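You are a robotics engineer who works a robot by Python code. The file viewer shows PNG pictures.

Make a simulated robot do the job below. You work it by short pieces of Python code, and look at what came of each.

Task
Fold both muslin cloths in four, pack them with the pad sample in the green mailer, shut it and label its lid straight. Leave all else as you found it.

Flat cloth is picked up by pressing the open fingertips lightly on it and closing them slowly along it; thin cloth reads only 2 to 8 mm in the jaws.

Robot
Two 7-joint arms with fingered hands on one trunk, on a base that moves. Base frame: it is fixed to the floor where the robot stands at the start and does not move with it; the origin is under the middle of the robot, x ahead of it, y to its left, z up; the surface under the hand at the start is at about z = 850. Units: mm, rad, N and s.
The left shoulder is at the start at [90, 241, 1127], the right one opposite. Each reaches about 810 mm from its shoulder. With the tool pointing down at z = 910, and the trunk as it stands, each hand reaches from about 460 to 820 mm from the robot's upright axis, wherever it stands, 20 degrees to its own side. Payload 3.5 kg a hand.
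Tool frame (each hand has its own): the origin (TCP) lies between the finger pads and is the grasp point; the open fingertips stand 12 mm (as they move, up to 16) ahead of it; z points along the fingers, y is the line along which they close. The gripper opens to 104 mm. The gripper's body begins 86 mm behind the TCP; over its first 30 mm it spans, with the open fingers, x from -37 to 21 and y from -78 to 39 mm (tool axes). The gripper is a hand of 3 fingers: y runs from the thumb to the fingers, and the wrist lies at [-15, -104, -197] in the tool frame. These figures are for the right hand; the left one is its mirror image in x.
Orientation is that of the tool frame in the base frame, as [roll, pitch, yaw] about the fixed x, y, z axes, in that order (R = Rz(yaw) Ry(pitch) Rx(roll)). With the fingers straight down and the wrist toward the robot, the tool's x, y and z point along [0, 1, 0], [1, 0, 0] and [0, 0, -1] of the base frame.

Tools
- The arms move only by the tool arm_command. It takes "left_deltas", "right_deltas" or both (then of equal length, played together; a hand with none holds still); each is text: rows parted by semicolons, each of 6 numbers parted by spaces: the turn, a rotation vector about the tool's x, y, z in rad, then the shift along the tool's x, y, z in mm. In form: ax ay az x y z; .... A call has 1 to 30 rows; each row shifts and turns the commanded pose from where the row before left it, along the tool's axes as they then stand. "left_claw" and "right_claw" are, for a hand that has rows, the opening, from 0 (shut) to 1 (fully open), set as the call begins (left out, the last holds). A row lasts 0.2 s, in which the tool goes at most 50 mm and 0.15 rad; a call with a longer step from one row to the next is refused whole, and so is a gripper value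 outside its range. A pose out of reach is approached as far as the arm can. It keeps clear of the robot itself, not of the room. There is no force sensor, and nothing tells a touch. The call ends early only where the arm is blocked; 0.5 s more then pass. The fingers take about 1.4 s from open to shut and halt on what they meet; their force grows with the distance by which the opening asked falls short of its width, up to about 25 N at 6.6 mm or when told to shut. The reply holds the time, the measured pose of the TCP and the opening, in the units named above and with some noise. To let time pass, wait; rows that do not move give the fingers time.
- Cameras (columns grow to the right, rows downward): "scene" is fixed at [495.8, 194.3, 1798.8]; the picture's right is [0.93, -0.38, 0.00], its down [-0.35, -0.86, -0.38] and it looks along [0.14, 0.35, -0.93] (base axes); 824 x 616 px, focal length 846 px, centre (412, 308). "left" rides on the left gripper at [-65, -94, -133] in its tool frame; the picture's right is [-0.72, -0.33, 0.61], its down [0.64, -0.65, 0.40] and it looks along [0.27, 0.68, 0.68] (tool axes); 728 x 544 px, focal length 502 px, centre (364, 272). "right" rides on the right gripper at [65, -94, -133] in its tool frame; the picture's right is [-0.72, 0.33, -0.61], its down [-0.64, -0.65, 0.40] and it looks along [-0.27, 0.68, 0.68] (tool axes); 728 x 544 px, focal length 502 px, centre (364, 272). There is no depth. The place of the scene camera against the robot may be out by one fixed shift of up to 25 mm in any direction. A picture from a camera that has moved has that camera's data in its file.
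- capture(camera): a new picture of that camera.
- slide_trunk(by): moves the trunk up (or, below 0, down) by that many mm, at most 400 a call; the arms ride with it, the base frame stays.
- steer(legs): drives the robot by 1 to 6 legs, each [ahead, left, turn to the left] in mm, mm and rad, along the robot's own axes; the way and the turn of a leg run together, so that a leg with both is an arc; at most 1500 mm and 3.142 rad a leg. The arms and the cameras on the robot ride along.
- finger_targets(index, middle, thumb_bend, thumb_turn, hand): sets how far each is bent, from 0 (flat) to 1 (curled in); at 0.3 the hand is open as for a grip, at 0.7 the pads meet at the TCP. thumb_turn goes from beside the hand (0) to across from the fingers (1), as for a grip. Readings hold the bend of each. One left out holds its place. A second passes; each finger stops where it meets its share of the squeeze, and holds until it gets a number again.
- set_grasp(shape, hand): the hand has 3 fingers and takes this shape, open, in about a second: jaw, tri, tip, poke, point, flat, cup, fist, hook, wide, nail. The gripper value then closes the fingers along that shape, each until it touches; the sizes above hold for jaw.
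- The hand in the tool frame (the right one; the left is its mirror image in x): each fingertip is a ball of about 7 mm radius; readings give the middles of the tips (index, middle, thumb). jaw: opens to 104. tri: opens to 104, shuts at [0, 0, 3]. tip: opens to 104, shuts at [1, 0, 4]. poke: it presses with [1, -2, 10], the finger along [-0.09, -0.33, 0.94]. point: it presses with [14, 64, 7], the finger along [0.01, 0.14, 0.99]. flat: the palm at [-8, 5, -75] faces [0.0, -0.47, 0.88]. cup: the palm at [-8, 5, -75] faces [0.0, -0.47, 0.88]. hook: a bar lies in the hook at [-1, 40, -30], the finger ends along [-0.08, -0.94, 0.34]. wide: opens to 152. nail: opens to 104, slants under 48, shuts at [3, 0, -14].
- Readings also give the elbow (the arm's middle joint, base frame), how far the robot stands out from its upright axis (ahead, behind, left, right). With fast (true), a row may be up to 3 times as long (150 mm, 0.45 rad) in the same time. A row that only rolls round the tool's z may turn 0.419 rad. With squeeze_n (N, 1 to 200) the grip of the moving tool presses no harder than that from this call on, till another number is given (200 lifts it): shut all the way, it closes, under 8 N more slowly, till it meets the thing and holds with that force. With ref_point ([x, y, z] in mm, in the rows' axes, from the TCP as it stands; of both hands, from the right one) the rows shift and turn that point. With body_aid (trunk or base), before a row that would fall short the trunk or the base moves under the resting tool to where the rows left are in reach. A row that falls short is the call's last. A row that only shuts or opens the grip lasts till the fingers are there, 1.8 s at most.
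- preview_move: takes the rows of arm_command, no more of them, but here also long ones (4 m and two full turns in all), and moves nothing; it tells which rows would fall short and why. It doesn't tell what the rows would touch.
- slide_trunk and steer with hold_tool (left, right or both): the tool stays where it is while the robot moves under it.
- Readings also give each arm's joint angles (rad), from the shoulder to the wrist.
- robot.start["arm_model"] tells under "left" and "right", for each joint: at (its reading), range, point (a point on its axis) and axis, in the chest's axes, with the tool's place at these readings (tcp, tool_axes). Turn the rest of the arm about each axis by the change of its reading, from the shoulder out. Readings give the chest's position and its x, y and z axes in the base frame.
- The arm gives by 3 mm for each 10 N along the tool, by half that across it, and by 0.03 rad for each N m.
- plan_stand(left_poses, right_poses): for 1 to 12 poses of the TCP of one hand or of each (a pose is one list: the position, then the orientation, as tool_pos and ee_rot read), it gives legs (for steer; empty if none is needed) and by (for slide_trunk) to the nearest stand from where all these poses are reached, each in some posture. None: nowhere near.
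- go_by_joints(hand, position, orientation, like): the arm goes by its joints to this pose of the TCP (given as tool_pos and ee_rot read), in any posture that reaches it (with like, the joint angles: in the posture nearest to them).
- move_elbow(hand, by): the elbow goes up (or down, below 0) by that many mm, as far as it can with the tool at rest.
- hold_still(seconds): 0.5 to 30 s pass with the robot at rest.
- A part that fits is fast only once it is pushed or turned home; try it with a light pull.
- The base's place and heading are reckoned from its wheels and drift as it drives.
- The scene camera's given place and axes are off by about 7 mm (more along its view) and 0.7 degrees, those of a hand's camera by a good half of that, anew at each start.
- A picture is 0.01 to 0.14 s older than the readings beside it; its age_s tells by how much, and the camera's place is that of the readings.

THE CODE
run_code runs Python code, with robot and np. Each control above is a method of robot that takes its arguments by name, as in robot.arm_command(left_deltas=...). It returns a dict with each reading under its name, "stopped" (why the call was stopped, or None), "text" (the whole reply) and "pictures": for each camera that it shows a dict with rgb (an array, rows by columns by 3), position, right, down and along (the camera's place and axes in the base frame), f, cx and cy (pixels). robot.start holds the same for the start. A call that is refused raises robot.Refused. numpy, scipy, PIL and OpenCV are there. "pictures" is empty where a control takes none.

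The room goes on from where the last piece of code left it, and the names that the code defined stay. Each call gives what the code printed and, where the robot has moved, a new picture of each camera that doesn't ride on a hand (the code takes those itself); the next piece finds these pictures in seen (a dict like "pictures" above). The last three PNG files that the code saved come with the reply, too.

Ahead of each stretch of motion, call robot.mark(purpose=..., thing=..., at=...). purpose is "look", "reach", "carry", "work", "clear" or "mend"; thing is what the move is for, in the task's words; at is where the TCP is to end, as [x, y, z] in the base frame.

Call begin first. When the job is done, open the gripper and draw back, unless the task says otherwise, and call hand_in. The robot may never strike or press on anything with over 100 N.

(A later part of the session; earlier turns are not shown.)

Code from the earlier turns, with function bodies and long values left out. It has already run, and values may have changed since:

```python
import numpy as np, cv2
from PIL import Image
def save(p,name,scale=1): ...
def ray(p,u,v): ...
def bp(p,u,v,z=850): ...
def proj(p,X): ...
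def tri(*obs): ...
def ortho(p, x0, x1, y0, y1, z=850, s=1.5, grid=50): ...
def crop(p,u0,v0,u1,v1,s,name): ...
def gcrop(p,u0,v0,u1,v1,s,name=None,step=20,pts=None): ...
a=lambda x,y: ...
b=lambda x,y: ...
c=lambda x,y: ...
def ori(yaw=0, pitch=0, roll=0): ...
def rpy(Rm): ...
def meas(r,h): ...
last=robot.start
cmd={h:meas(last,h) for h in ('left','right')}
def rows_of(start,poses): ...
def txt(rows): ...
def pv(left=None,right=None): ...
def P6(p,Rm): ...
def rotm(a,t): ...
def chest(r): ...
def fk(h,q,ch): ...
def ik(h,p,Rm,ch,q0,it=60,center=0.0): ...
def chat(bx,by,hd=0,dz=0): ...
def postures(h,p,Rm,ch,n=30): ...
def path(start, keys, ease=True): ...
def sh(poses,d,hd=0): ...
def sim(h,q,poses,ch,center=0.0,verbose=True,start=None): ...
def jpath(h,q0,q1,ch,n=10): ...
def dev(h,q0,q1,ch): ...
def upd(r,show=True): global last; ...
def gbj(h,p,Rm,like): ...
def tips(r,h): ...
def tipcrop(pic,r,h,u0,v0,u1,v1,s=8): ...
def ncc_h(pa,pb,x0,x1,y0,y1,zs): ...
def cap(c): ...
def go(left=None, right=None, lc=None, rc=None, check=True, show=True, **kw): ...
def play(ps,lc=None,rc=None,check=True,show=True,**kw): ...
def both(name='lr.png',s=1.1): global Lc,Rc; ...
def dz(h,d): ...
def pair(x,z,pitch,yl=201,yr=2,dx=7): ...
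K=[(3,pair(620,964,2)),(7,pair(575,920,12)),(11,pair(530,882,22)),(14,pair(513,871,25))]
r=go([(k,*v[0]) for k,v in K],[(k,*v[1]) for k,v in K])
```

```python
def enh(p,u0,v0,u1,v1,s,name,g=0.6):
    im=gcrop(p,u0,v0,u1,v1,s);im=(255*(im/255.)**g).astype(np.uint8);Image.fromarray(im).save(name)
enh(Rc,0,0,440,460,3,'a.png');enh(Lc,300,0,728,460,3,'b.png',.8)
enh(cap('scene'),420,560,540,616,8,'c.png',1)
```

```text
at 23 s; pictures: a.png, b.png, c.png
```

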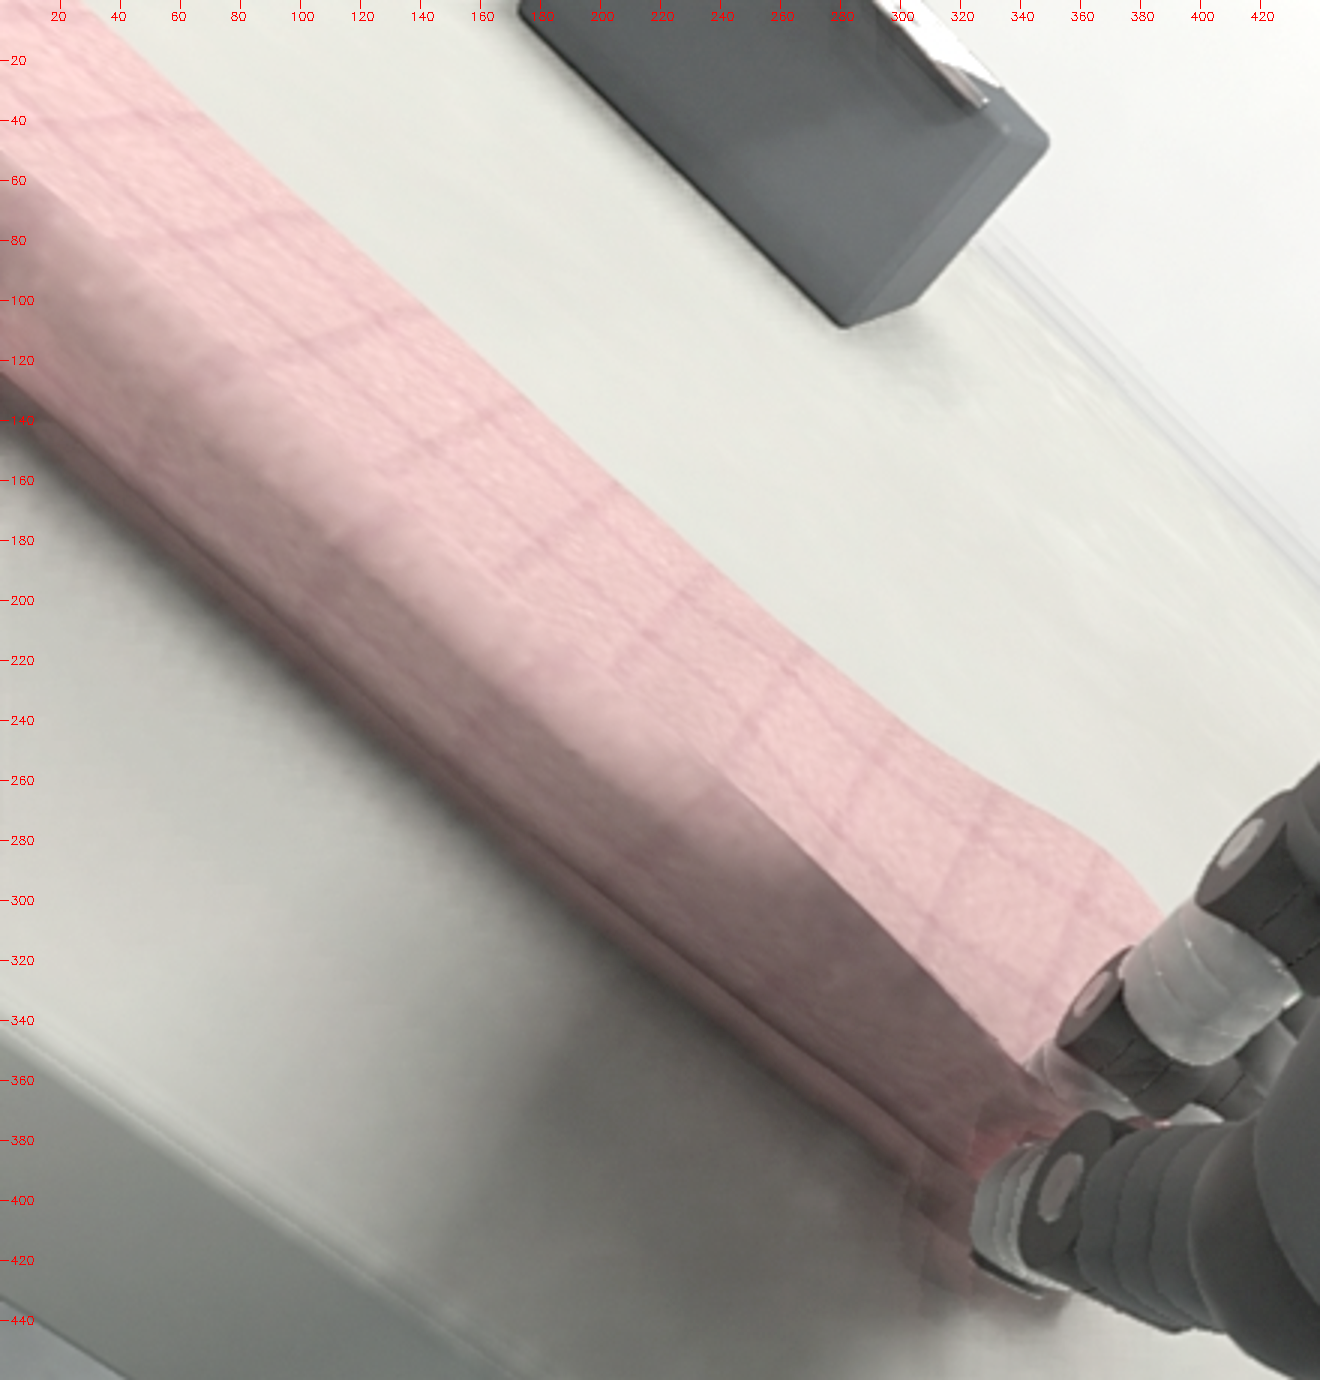

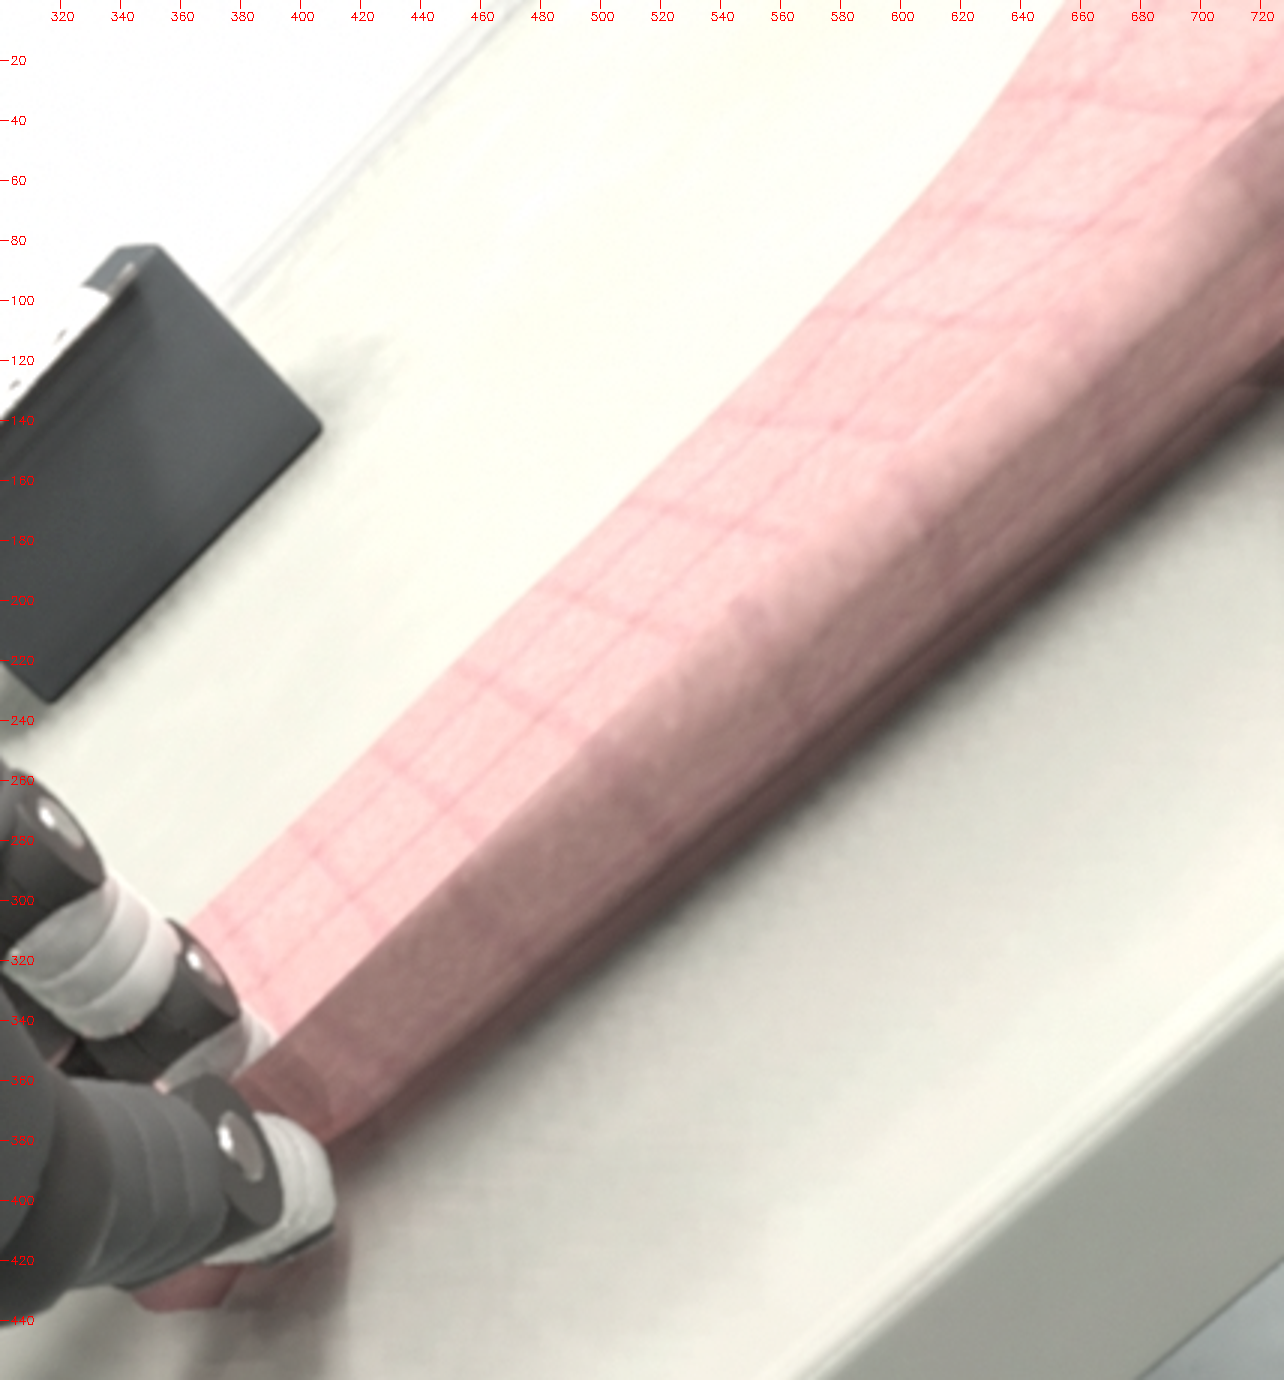

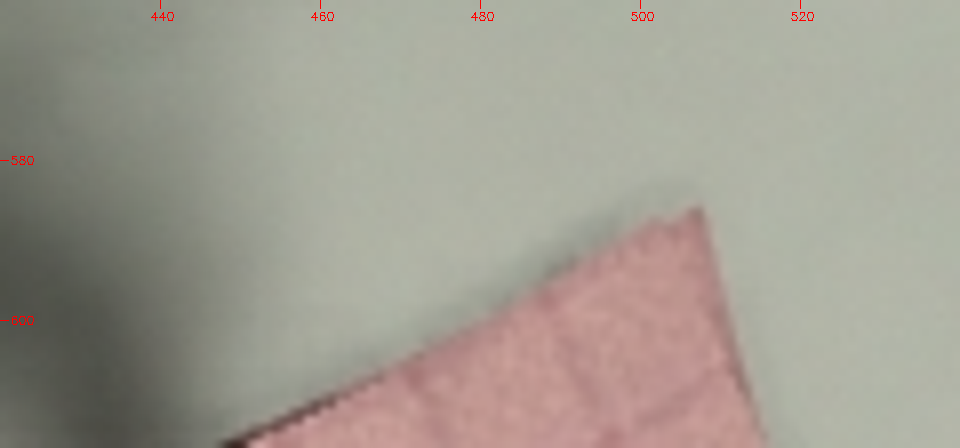

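```python
robot.mark(purpose='clear',thing='pink muslin cloth',at=[520,200,965])
kL=[(2,*cmd['left']),(5,(503,201,892),ori(-5,24)),(12,(535,195,965),ori(-35,0))]
kR=[(2,*cmd['right']),(5,(510,2,892),ori(5,24)),(12,(520,10,965),ori(35,0))]
r=go(kL,kR,lc=.25,rc=.25)
both()
Image.fromarray(np.hstack([ortho(Lc,450,750,-100,300,z=853,s=2),ortho(Rc,450,750,-100,300,z=853,s=2)])).save('o.png')
```

```text
t 26.4 stopped None base [1.4, -0.2, 0.005] chest [70.2, -0.4, 1131.1]
left [534.9 193.8 964.1] err [-0.1 -1.2 -0.9] rot err [0.1 0.  0.2] w 24.7 q [ 1.81  1.   -1.51  1.97  1.38 -1.06  0.42] elb [274.6, 478.1, 1140.0]
right [521.    9.9 965.2] err [ 1.  -0.1  0.2] rot err [-0.3  0.1 -0.1] w 26.7 q [ 2.06  0.38 -1.8   1.84  1.27 -0.98  1.  ] elb [373.9, -326.8, 1207.1]
at 26 s; pictures: scene, lr.png, o.png
```

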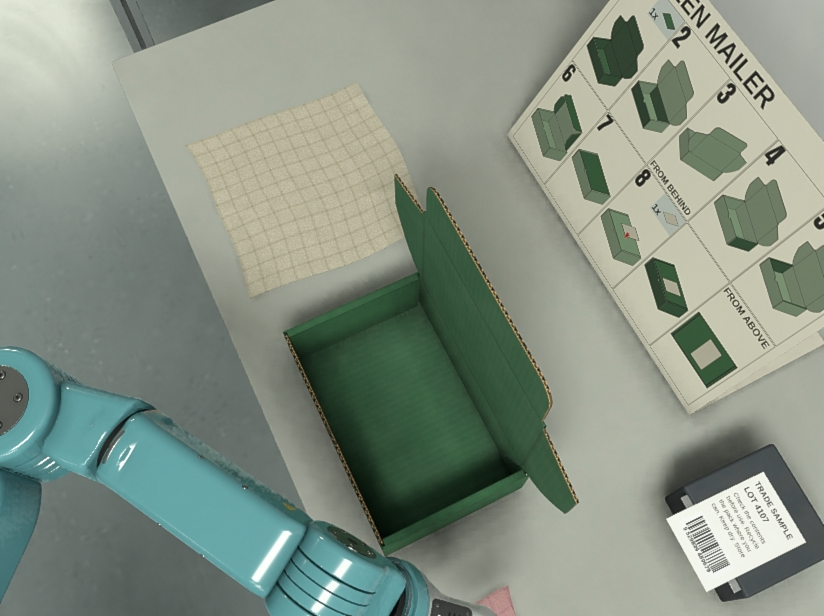

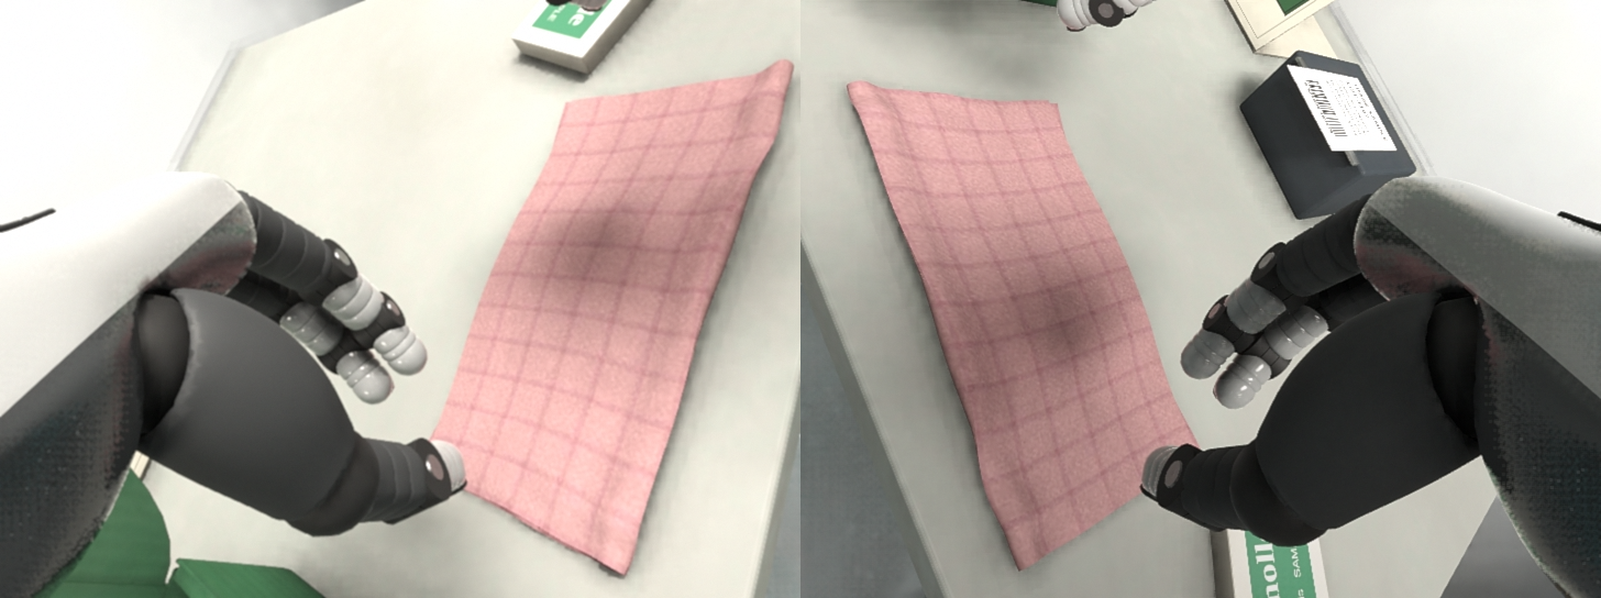

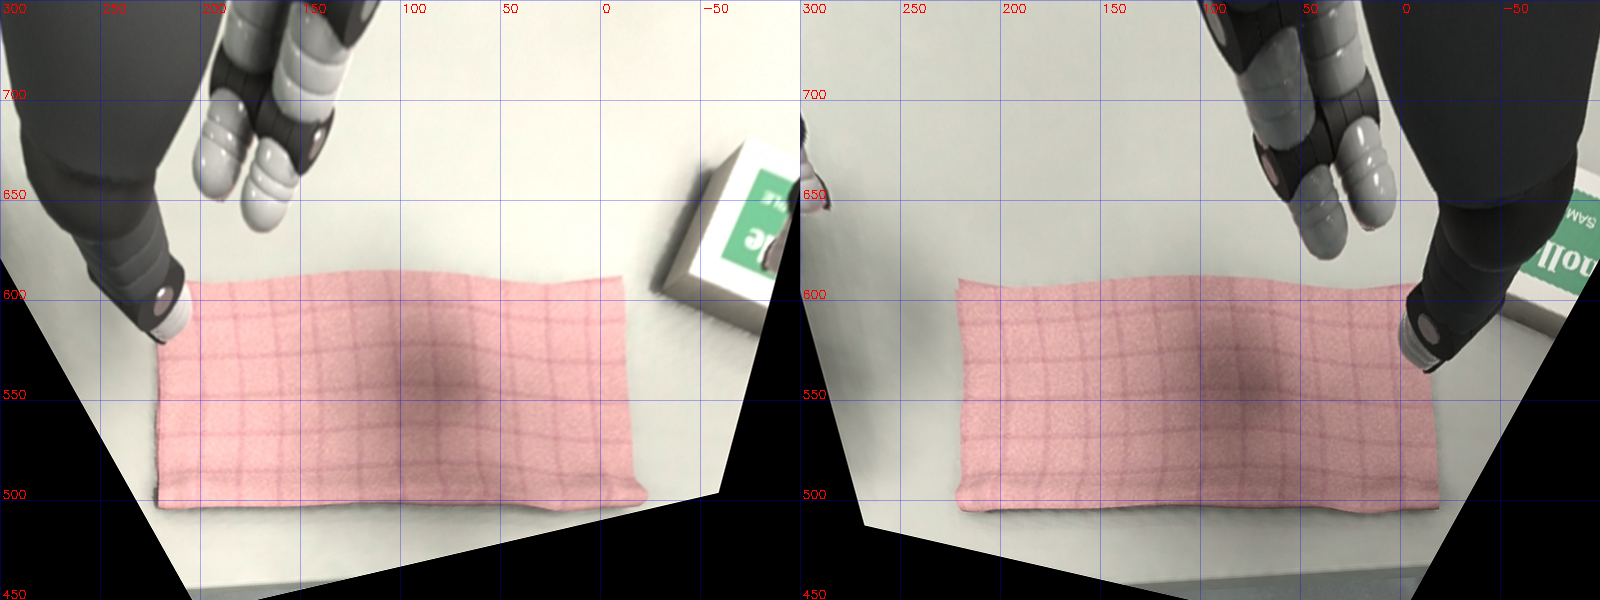

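```python
Lp1,Rp1=Lc,Rc
robot.mark(purpose='reach',thing='pink muslin cloth',at=[590,102,861])
kL=[(6,(585,135,925),ori(-75)),(10,(592,103,885),ori(-90)),(14,(592,103,860),ori(-90))]
kR=[(6,(515,68,925),ori(75)),(10,(516,103,885),ori(90,0,-3)),(14,(516,103,860),ori(90,0,-3))]
ch=chest(last)
sim('left',last['left_joint angles'],[k[1:] for k in kL]+[((592,120,985),ori(-90)),((592,30,872),ori(-90,-20))],ch)
sim('right',last['right_joint angles'],[k[1:] for k in kR]+[((516,120,985),ori(90,0,-3)),((516,30,872),ori(90,20,-3))],ch)
pv([k[1:] for k in kL]+[((592,120,985),ori(-90)),((592,30,872),ori(-90,-20))],[k[1:] for k in kR]+[((516,120,985),ori(90,0,-3)),((516,30,872),ori(90,20,-3))]);
```

```text
[585 135 925] [ 1.67  0.66 -1.44  1.39  1.87 -1.1  -0.67] e=0.000 elbow [ 345.  402. 1107.] wrist [ 573.  240. 1122.]
   [592 103 885] [ 1.6   0.47 -1.42  1.13  1.95 -1.2  -1.02] e=0.000 elbow [ 368.  353. 1085.] wrist [ 607.  207. 1082.]
   [592 103 860] [ 1.56  0.47 -1.43  1.11  1.93 -1.17 -1.06] e=0.001 elbow [ 367.  350. 1073.] wrist [ 607.  207. 1057.]
   [592 120 985] [ 1.77  0.5  -1.37  1.13  2.01 -1.37 -0.95] e=0.000 elbow [ 368.  361. 1134.] wrist [ 607.  224. 1182.]
   [592  30 872] [ 1.72  0.09 -1.6   0.89  1.77 -1.3  -0.81] e=0.000 elbow [ 392.  239. 1111.] wrist [ 607.   61. 1093.]
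   [515  68 925] [ 1.85  0.26 -1.7   1.52  1.71 -0.82 -0.08] e=0.000 elbow [ 388. -291. 1149.] wrist [ 503.  -37. 1122.]
   [516 103 885] [ 1.72  0.12 -1.66  1.31  1.8  -0.86 -0.5 ] e=0.000 elbow [ 392. -248. 1112.] wrist [ 521.   -2. 1083.]
   [516 103 860] [ 1.68  0.11 -1.68  1.29  1.78 -0.82 -0.52] e=0.001 elbow [ 391. -247. 1098.] wrist [ 521.   -2. 1058.]
   [516 120 985] [ 1.89  0.06 -1.56  1.25  1.9  -1.01 -0.46] e=0.000 elbow [ 390. -231. 1164.] wrist [ 521.   15. 1183.]
   [516  30 872] [ 1.45  0.49 -1.45  1.53  1.97 -0.71 -0.91] e=0.000 elbow [ 356. -359. 1043.] wrist [ 523. -136. 1022.]
every row is in reach
left fingertips at the last pose, as now bent (base frame): [[586.0, 13.0, 861.0], [603.0, 12.0, 861.0], [592.0, 51.0, 876.0]]
right fingertips at the last pose, as now bent (base frame): [[510.0, 51.0, 875.0], [527.0, 51.0, 876.0], [516.0, 12.0, 862.0]]
at 26 s; pictures: scene
```

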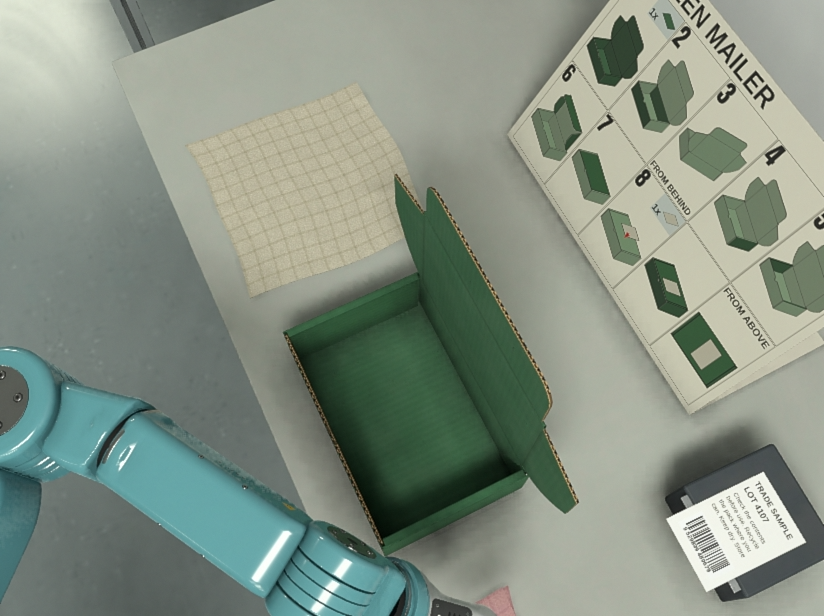

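```python
kL=[(7,(583,135,925),ori(-75)),(11,(590,103,885),ori(-90)),(15,(590,103,860.5),ori(-90))]
kR=[(7,(514,68,925),ori(75)),(11,(515,103,885),ori(90,0,-3)),(15,(515,103,860.5),ori(90,0,-3))]
r=go(kL,kR,lc=.5,rc=.5)
for h in ('left','right'): print(r[h+'_fingertips'],tips(r,h)[:,2])
both()
```

```text
t 29.8 stopped None base [1.4, -0.2, 0.005] chest [68.4, 0.3, 1132.0]
left [589.7 103.1 862.6] err [-0.3  0.1  2.1] rot err [-0.3 -0.1 -0.1] w 50.9 q [ 1.55  0.47 -1.41  1.13  1.92 -1.18 -1.05] elb [365.2, 353.6, 1070.8]
right [514.9 102.6 861.1] err [-0.1 -0.4  0.6] rot err [-0.  0. -0.] w 50.6 q [ 1.68  0.11 -1.68  1.29  1.77 -0.83 -0.51] elb [390.4, -242.7, 1097.9]
[[-5.6, 32.1, 4.0], [10.7, 32.2, 3.8], [0.0, -35.0, 1.3]] [858.74 858.96 861.14]
[[6.1, 32.5, 4.5], [-10.9, 32.9, 3.4], [0.1, -34.1, 3.6]] [856.27 858.25 857.52]
at 30 s; pictures: scene, lr.png
```

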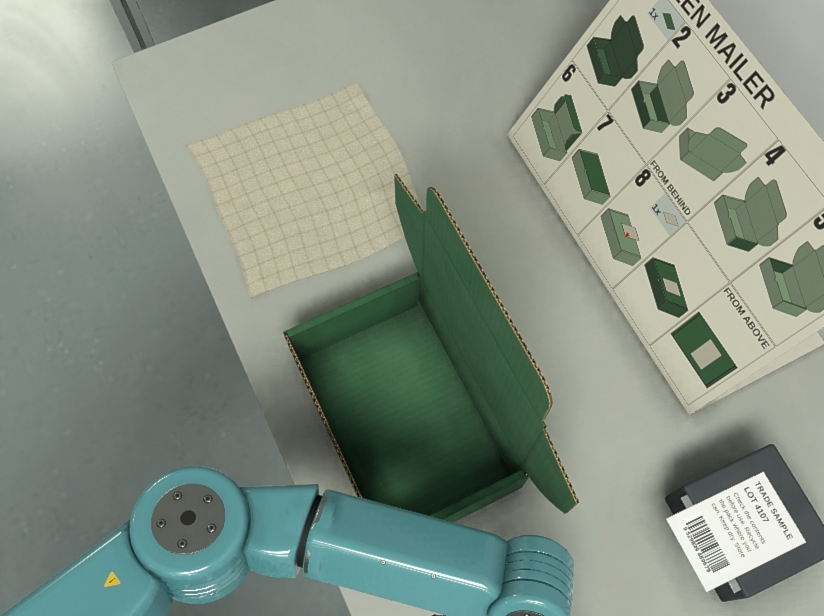

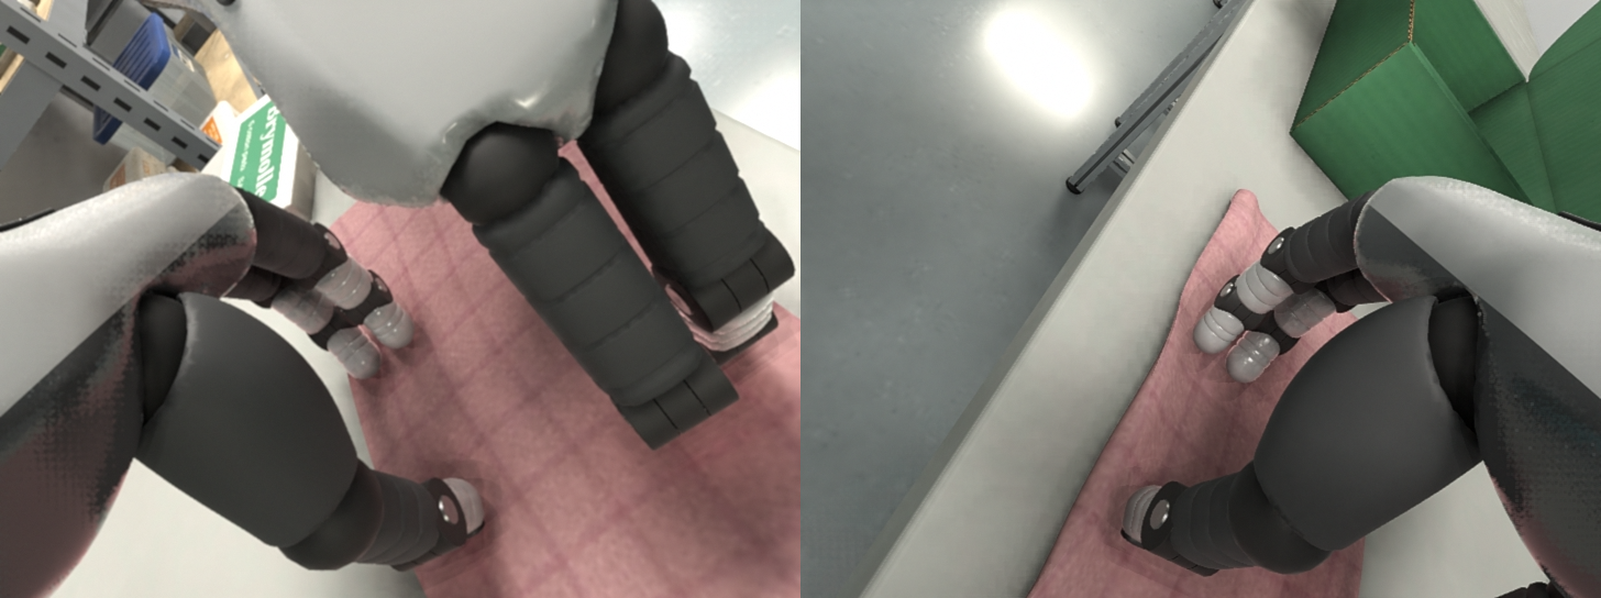

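```python
r=go([(2,*dz('left',-1))],[(2,*dz('right',-2))],show=False)
r=go([(7,*dz('left',0))],[(7,*dz('right',0))],lc=0,rc=0,squeeze_n=7.5)
for h in ('left','right'): print(r[h+'_fingertips'])
r=go([(2,*dz('left',1.5))],[(2,*dz('right',1.5))],lc=0,rc=0,squeeze_n=15)
for h in ('left','right'): print(r[h+'_fingertips'])
both()
```

```text
t 32.6 stopped None base [1.4, -0.2, 0.005] chest [68.1, -0.0, 1132.0]
left [589.5 101.4 862.8] err [-0.5 -1.6  3.3] rot err [-0.3 -0.1 -0.1] w 2.5 q [ 1.55  0.47 -1.41  1.13  1.92 -1.18 -1.05] elb [365.2, 350.2, 1072.5]
right [514.4 104.4 863.8] err [-0.6  1.4  5.3] rot err [ 0. -0.  0.] w 7.5 q [ 1.68  0.11 -1.68  1.29  1.77 -0.83 -0.51] elb [389.3, -247.7, 1100.1]
[[-5.5, 6.5, 4.3], [10.4, 7.4, 4.0], [0.3, -10.8, 2.8]]
[[6.0, 9.9, 4.4], [-10.4, 7.7, 4.4], [-0.1, -15.4, 3.5]]
t 33.6 stopped None base [1.4, -0.2, 0.005] chest [68.4, 0.2, 1131.9]
left [588.5 102.1 862.9] err [-1.5 -0.9  1.9] rot err [-0.1 -0.1 -0.1] w 0.0 q [ 1.55  0.47 -1.41  1.13  1.92 -1.18 -1.04] elb [365.2, 350.2, 1072.5]
right [515.3 103.5 864.4] err [0.3 0.5 4.4] rot err [ 0.3 -0.3  0. ] w 0.1 q [ 1.68  0.11 -1.67  1.29  1.77 -0.83 -0.52] elb [390.6, -247.9, 1100.3]
[[-10.8, 1.0, 3.9], [9.5, 1.8, 5.1], [-0.8, -9.3, 4.2]]
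[[3.7, 4.1, 4.3], [-9.1, 2.4, 4.8], [-1.5, -9.9, 4.1]]
at 34 s; pictures: scene, lr.png
```

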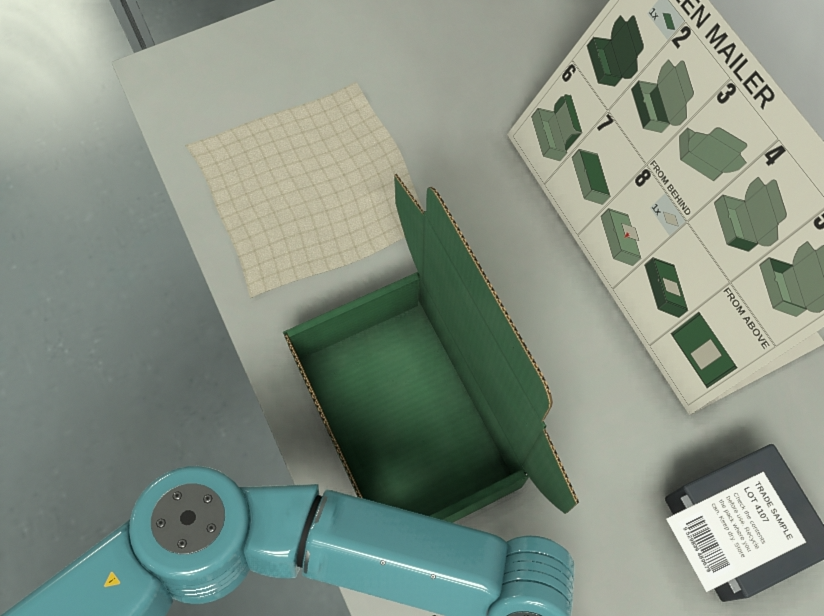

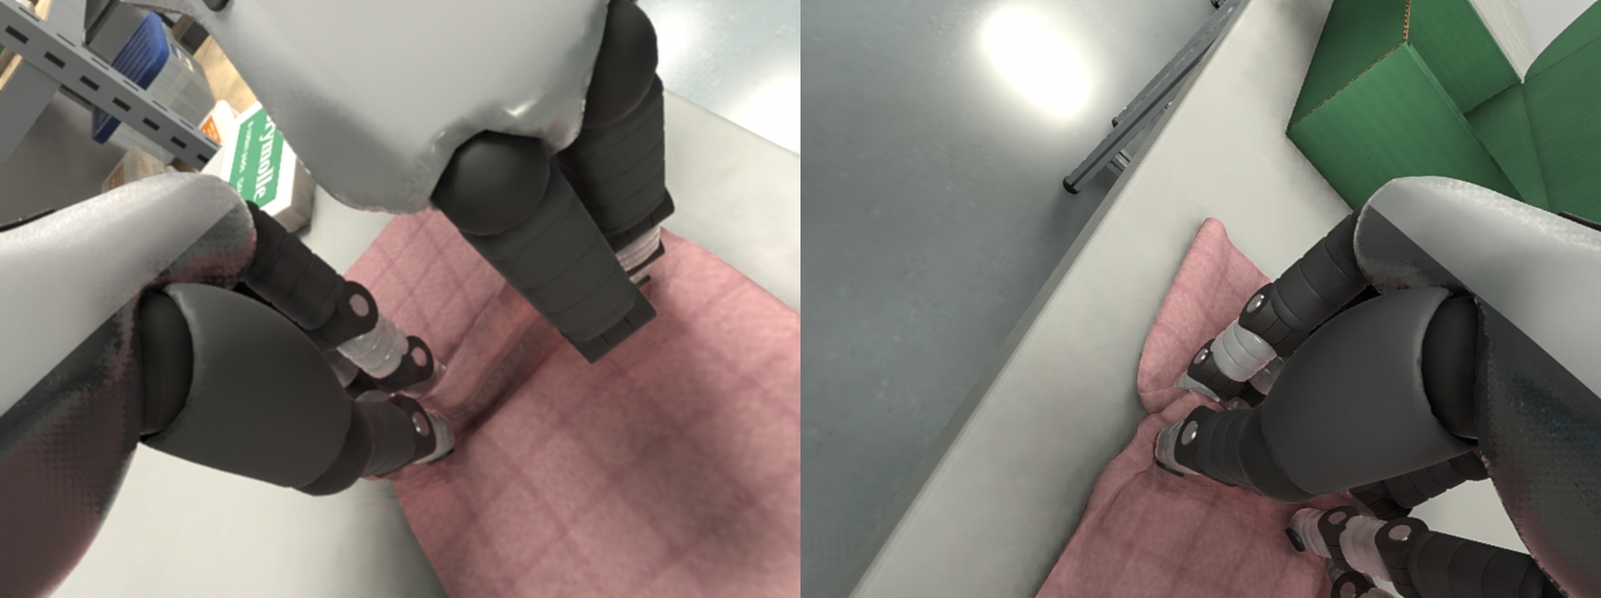

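```python
robot.mark(purpose='work',thing='pink muslin cloth',at=[590,103,980])
r=go([(10,(591,103,980),ori(-90))],[(10,(514,103,980),ori(90,0,-3))])
both()
```

```text
t 36.0 stopped None base [1.4, -0.2, 0.005] chest [70.1, 0.4, 1130.8]
left [588.4 102.6 979.5] err [-2.6 -0.4 -0.5] rot err [-0.   0.2 -0.1] w 0.0 q [ 1.75  0.48 -1.35  1.15  1.98 -1.35 -0.92] elb [371.5, 356.1, 1128.8]
right [515.  103.4 979.9] err [ 1.   0.4 -0.1] rot err [ 0.  -0.   0.1] w 0.1 q [ 1.89  0.12 -1.57  1.32  1.9  -1.   -0.45] elb [392.9, -246.2, 1164.3]
at 36 s; pictures: scene, lr.png
```

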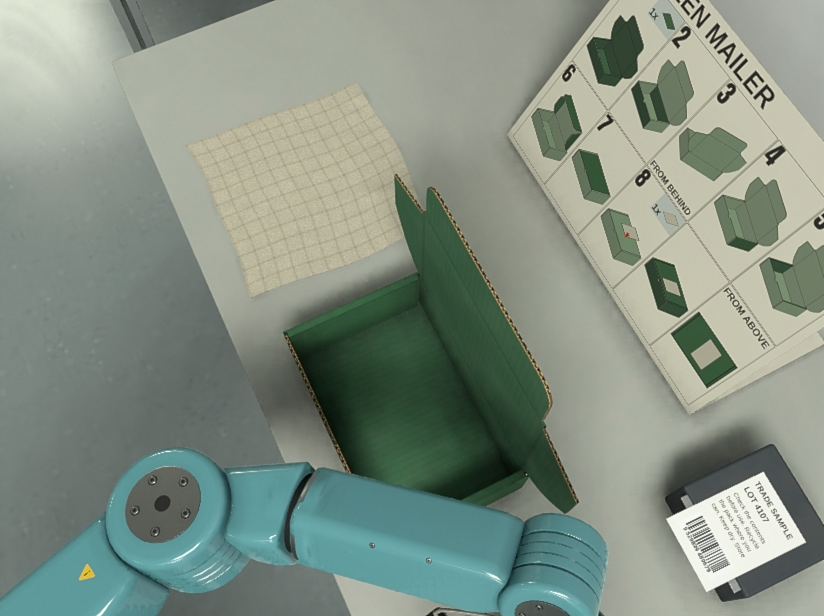

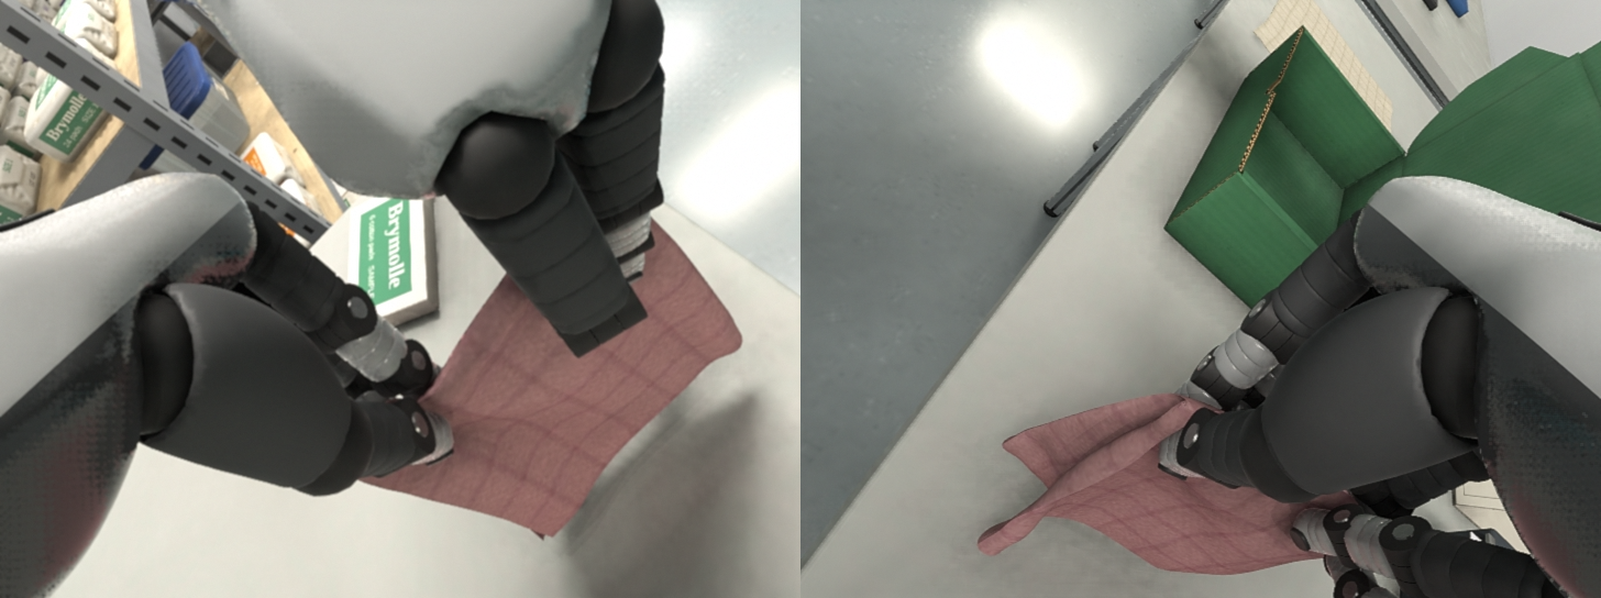

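```python
enh(Rc,130,320,520,544,3.5,'a.png',.8);enh(Lc,300,170,728,520,3.2,'b.png',.8)
for z in (865,875,885): print(z,bp(Rc,165,499,z),bp(Rc,184,403,z),bp(Rc,400,521,z),'|',bp(Lc,674,313,z),bp(Lc,502,487,z))
print(tri((Rc,184,403),(Lc,674,313)))
```

```text
865 [512.82  67.48 865.  ] [494.86 106.7  865.  ] [644.31 126.27 865.  ] | [497.39 102.13 865.  ] [608.   123.07 865.  ]
875 [509.95  65.09 875.  ] [492.72 102.71 875.  ] [636.08 121.48 875.  ] | [498.54 106.03 875.  ] [604.65 126.13 875.  ]
885 [507.08  62.7  885.  ] [490.59  98.72 885.  ] [627.84 116.7  885.  ] | [499.69 109.94 885.  ] [601.3  129.18 885.  ]
(array([495.9, 104.4, 868.8]), array([2., 2.]))
at 36 s; pictures: a.png, b.png
```

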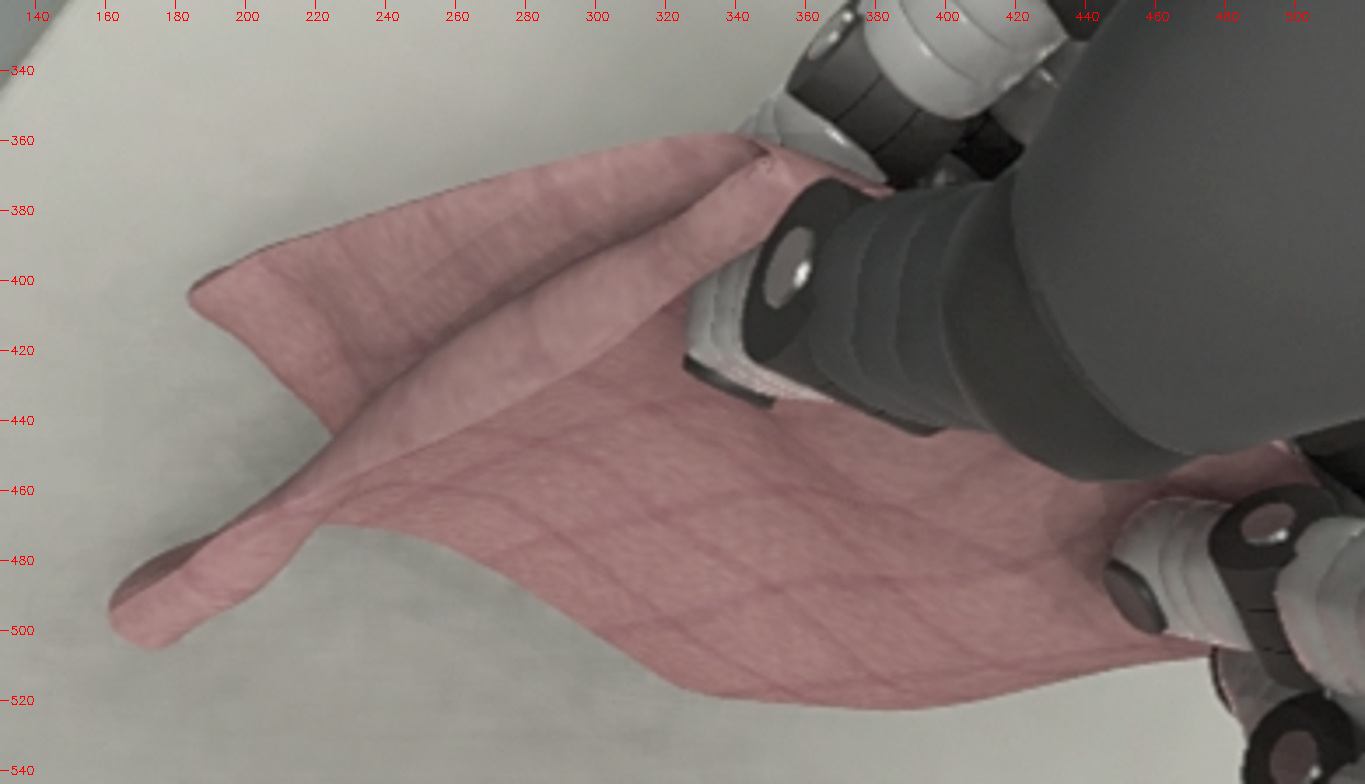

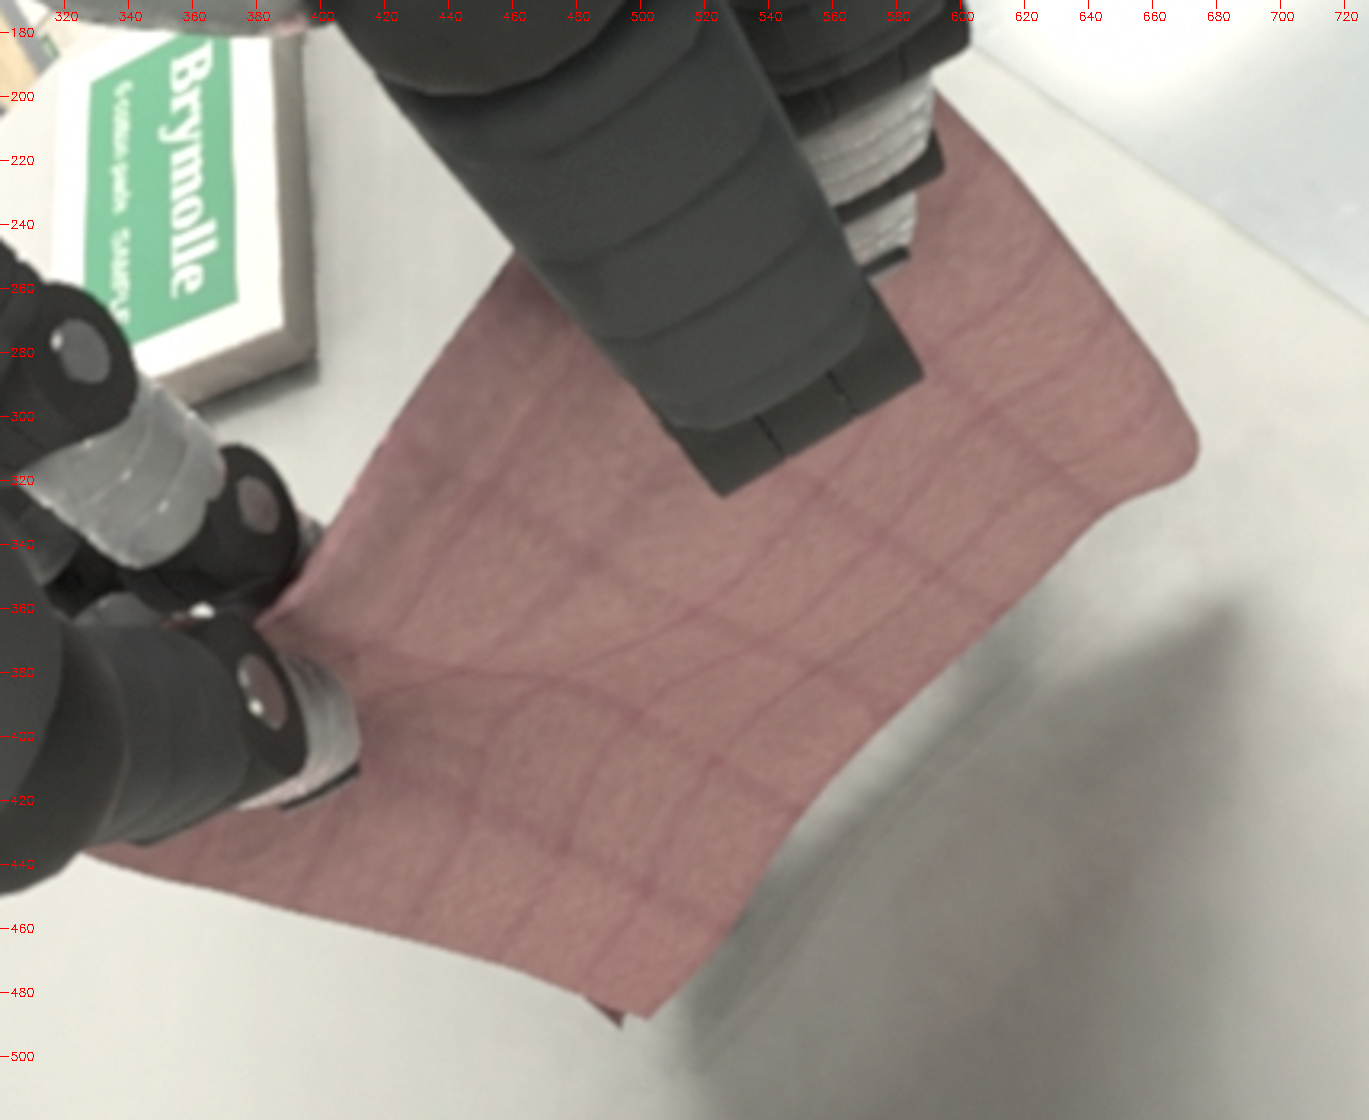

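```python
def pair2(y,z,pitch): return ((591,y,z),ori(-90,pitch)),((514,y,z),ori(90,-pitch,-3))
K=[(4,pair2(55,973,0)),(7,pair2(68,960,0)),(10,pair2(98,952,2)),(14,pair2(145,905,8)),(18,pair2(180,874,12))]
robot.mark(purpose='work',thing='pink muslin cloth',at=[591,180,874])
r=go([(k,*v[0]) for k,v in K],[(k,*v[1]) for k,v in K])
both()
```

```text
t 40.6 stopped None base [1.4, -0.2, 0.005] chest [70.4, 0.7, 1130.8]
left [590.4 179.3 873.9] err [-0.6 -0.7 -0.1] rot err [ 0.2 -0.  -0.3] w 0.0 q [ 1.46  0.65 -1.26  1.06  2.12 -1.28 -1.33] elb [336.2, 400.6, 1056.8]
right [515.1 180.9 874.3] err [1.1 0.9 0.3] rot err [ 0.3 -0.2  0.3] w 0.1 q [ 1.71 -0.33 -1.65  0.76  1.76 -1.08 -0.55] elb [364.2, -113.6, 1109.4]
at 41 s; pictures: scene, lr.png
```

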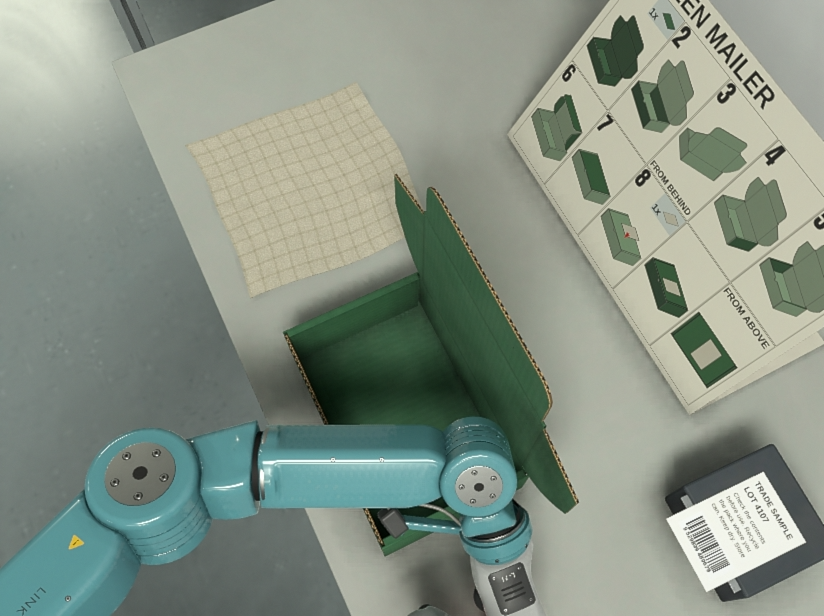

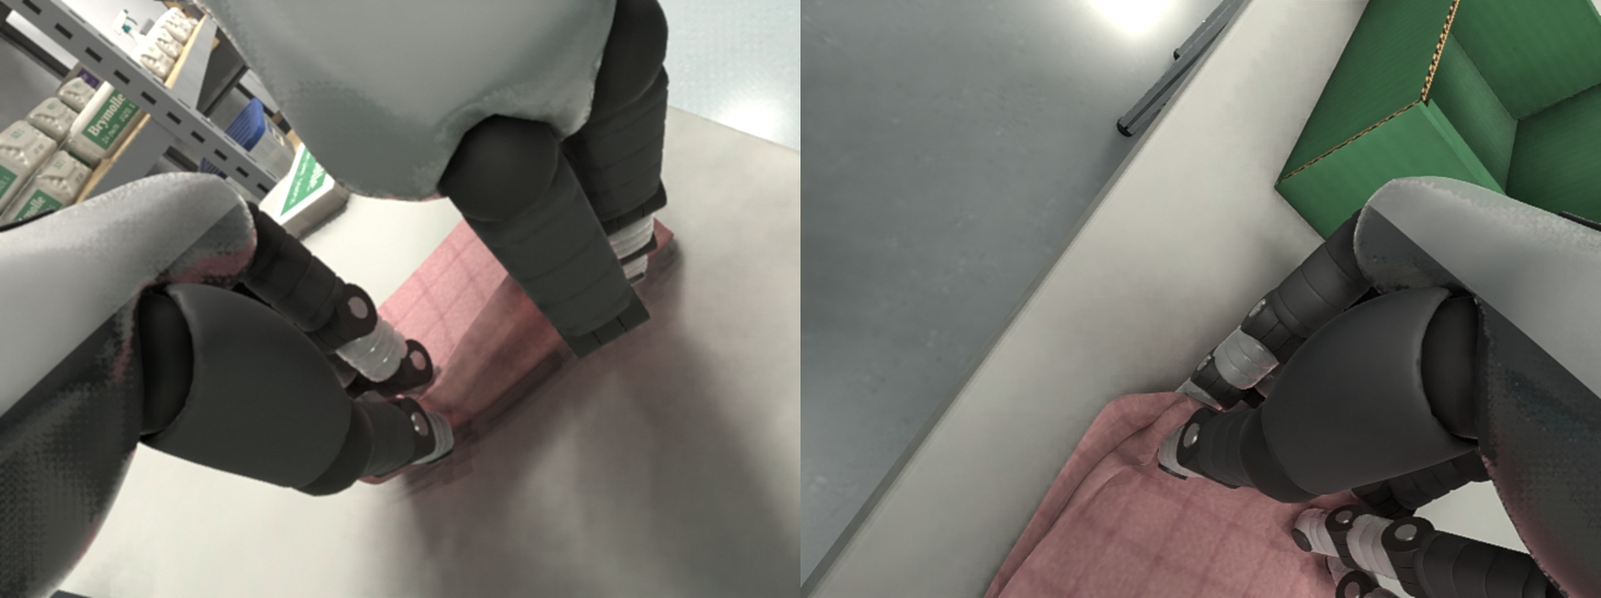

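```python
robot.mark(purpose='clear',thing='pink muslin cloth',at=[500,150,1000])
kL=[(2,*cmd['left']),(5,(591,188,900),ori(-90,10)),(10,(560,200,965),ori(-65)),(17,(480,150,1010),ori(-20))]
kR=[(2,*cmd['right']),(5,(514,185,900),ori(90,-10,-3)),(10,(495,80,965),ori(65)),(17,(480,-60,1010),ori(20))]
r=go(kL,kR,lc=.25,rc=.25)
both()
Image.fromarray(np.hstack([ortho(Lc,450,750,-150,250,z=855,s=2),ortho(Rc,450,750,-150,250,z=855,s=2)])).save('o.png')
```

```text
t 45.1 stopped None base [1.4, -0.2, 0.005] chest [71.6, 0.7, 1129.9]
left [ 480.3  151.9 1009.1] err [ 0.3  1.9 -0.9] rot err [-0.2 -0.3 -0. ] w 27.5 q [ 1.97  0.92 -1.49  2.22  1.27 -1.32  1.02] elb [292.1, 462.9, 1169.5]
right [ 479.6  -60.3 1009.1] err [-0.4 -0.3 -0.9] rot err [-0.1 -0.1  0. ] w 27.3 q [ 2.2   0.59 -1.75  2.12  1.29 -1.21  1.29] elb [335.5, -384.4, 1232.0]
at 45 s; pictures: scene, lr.png, o.png
```

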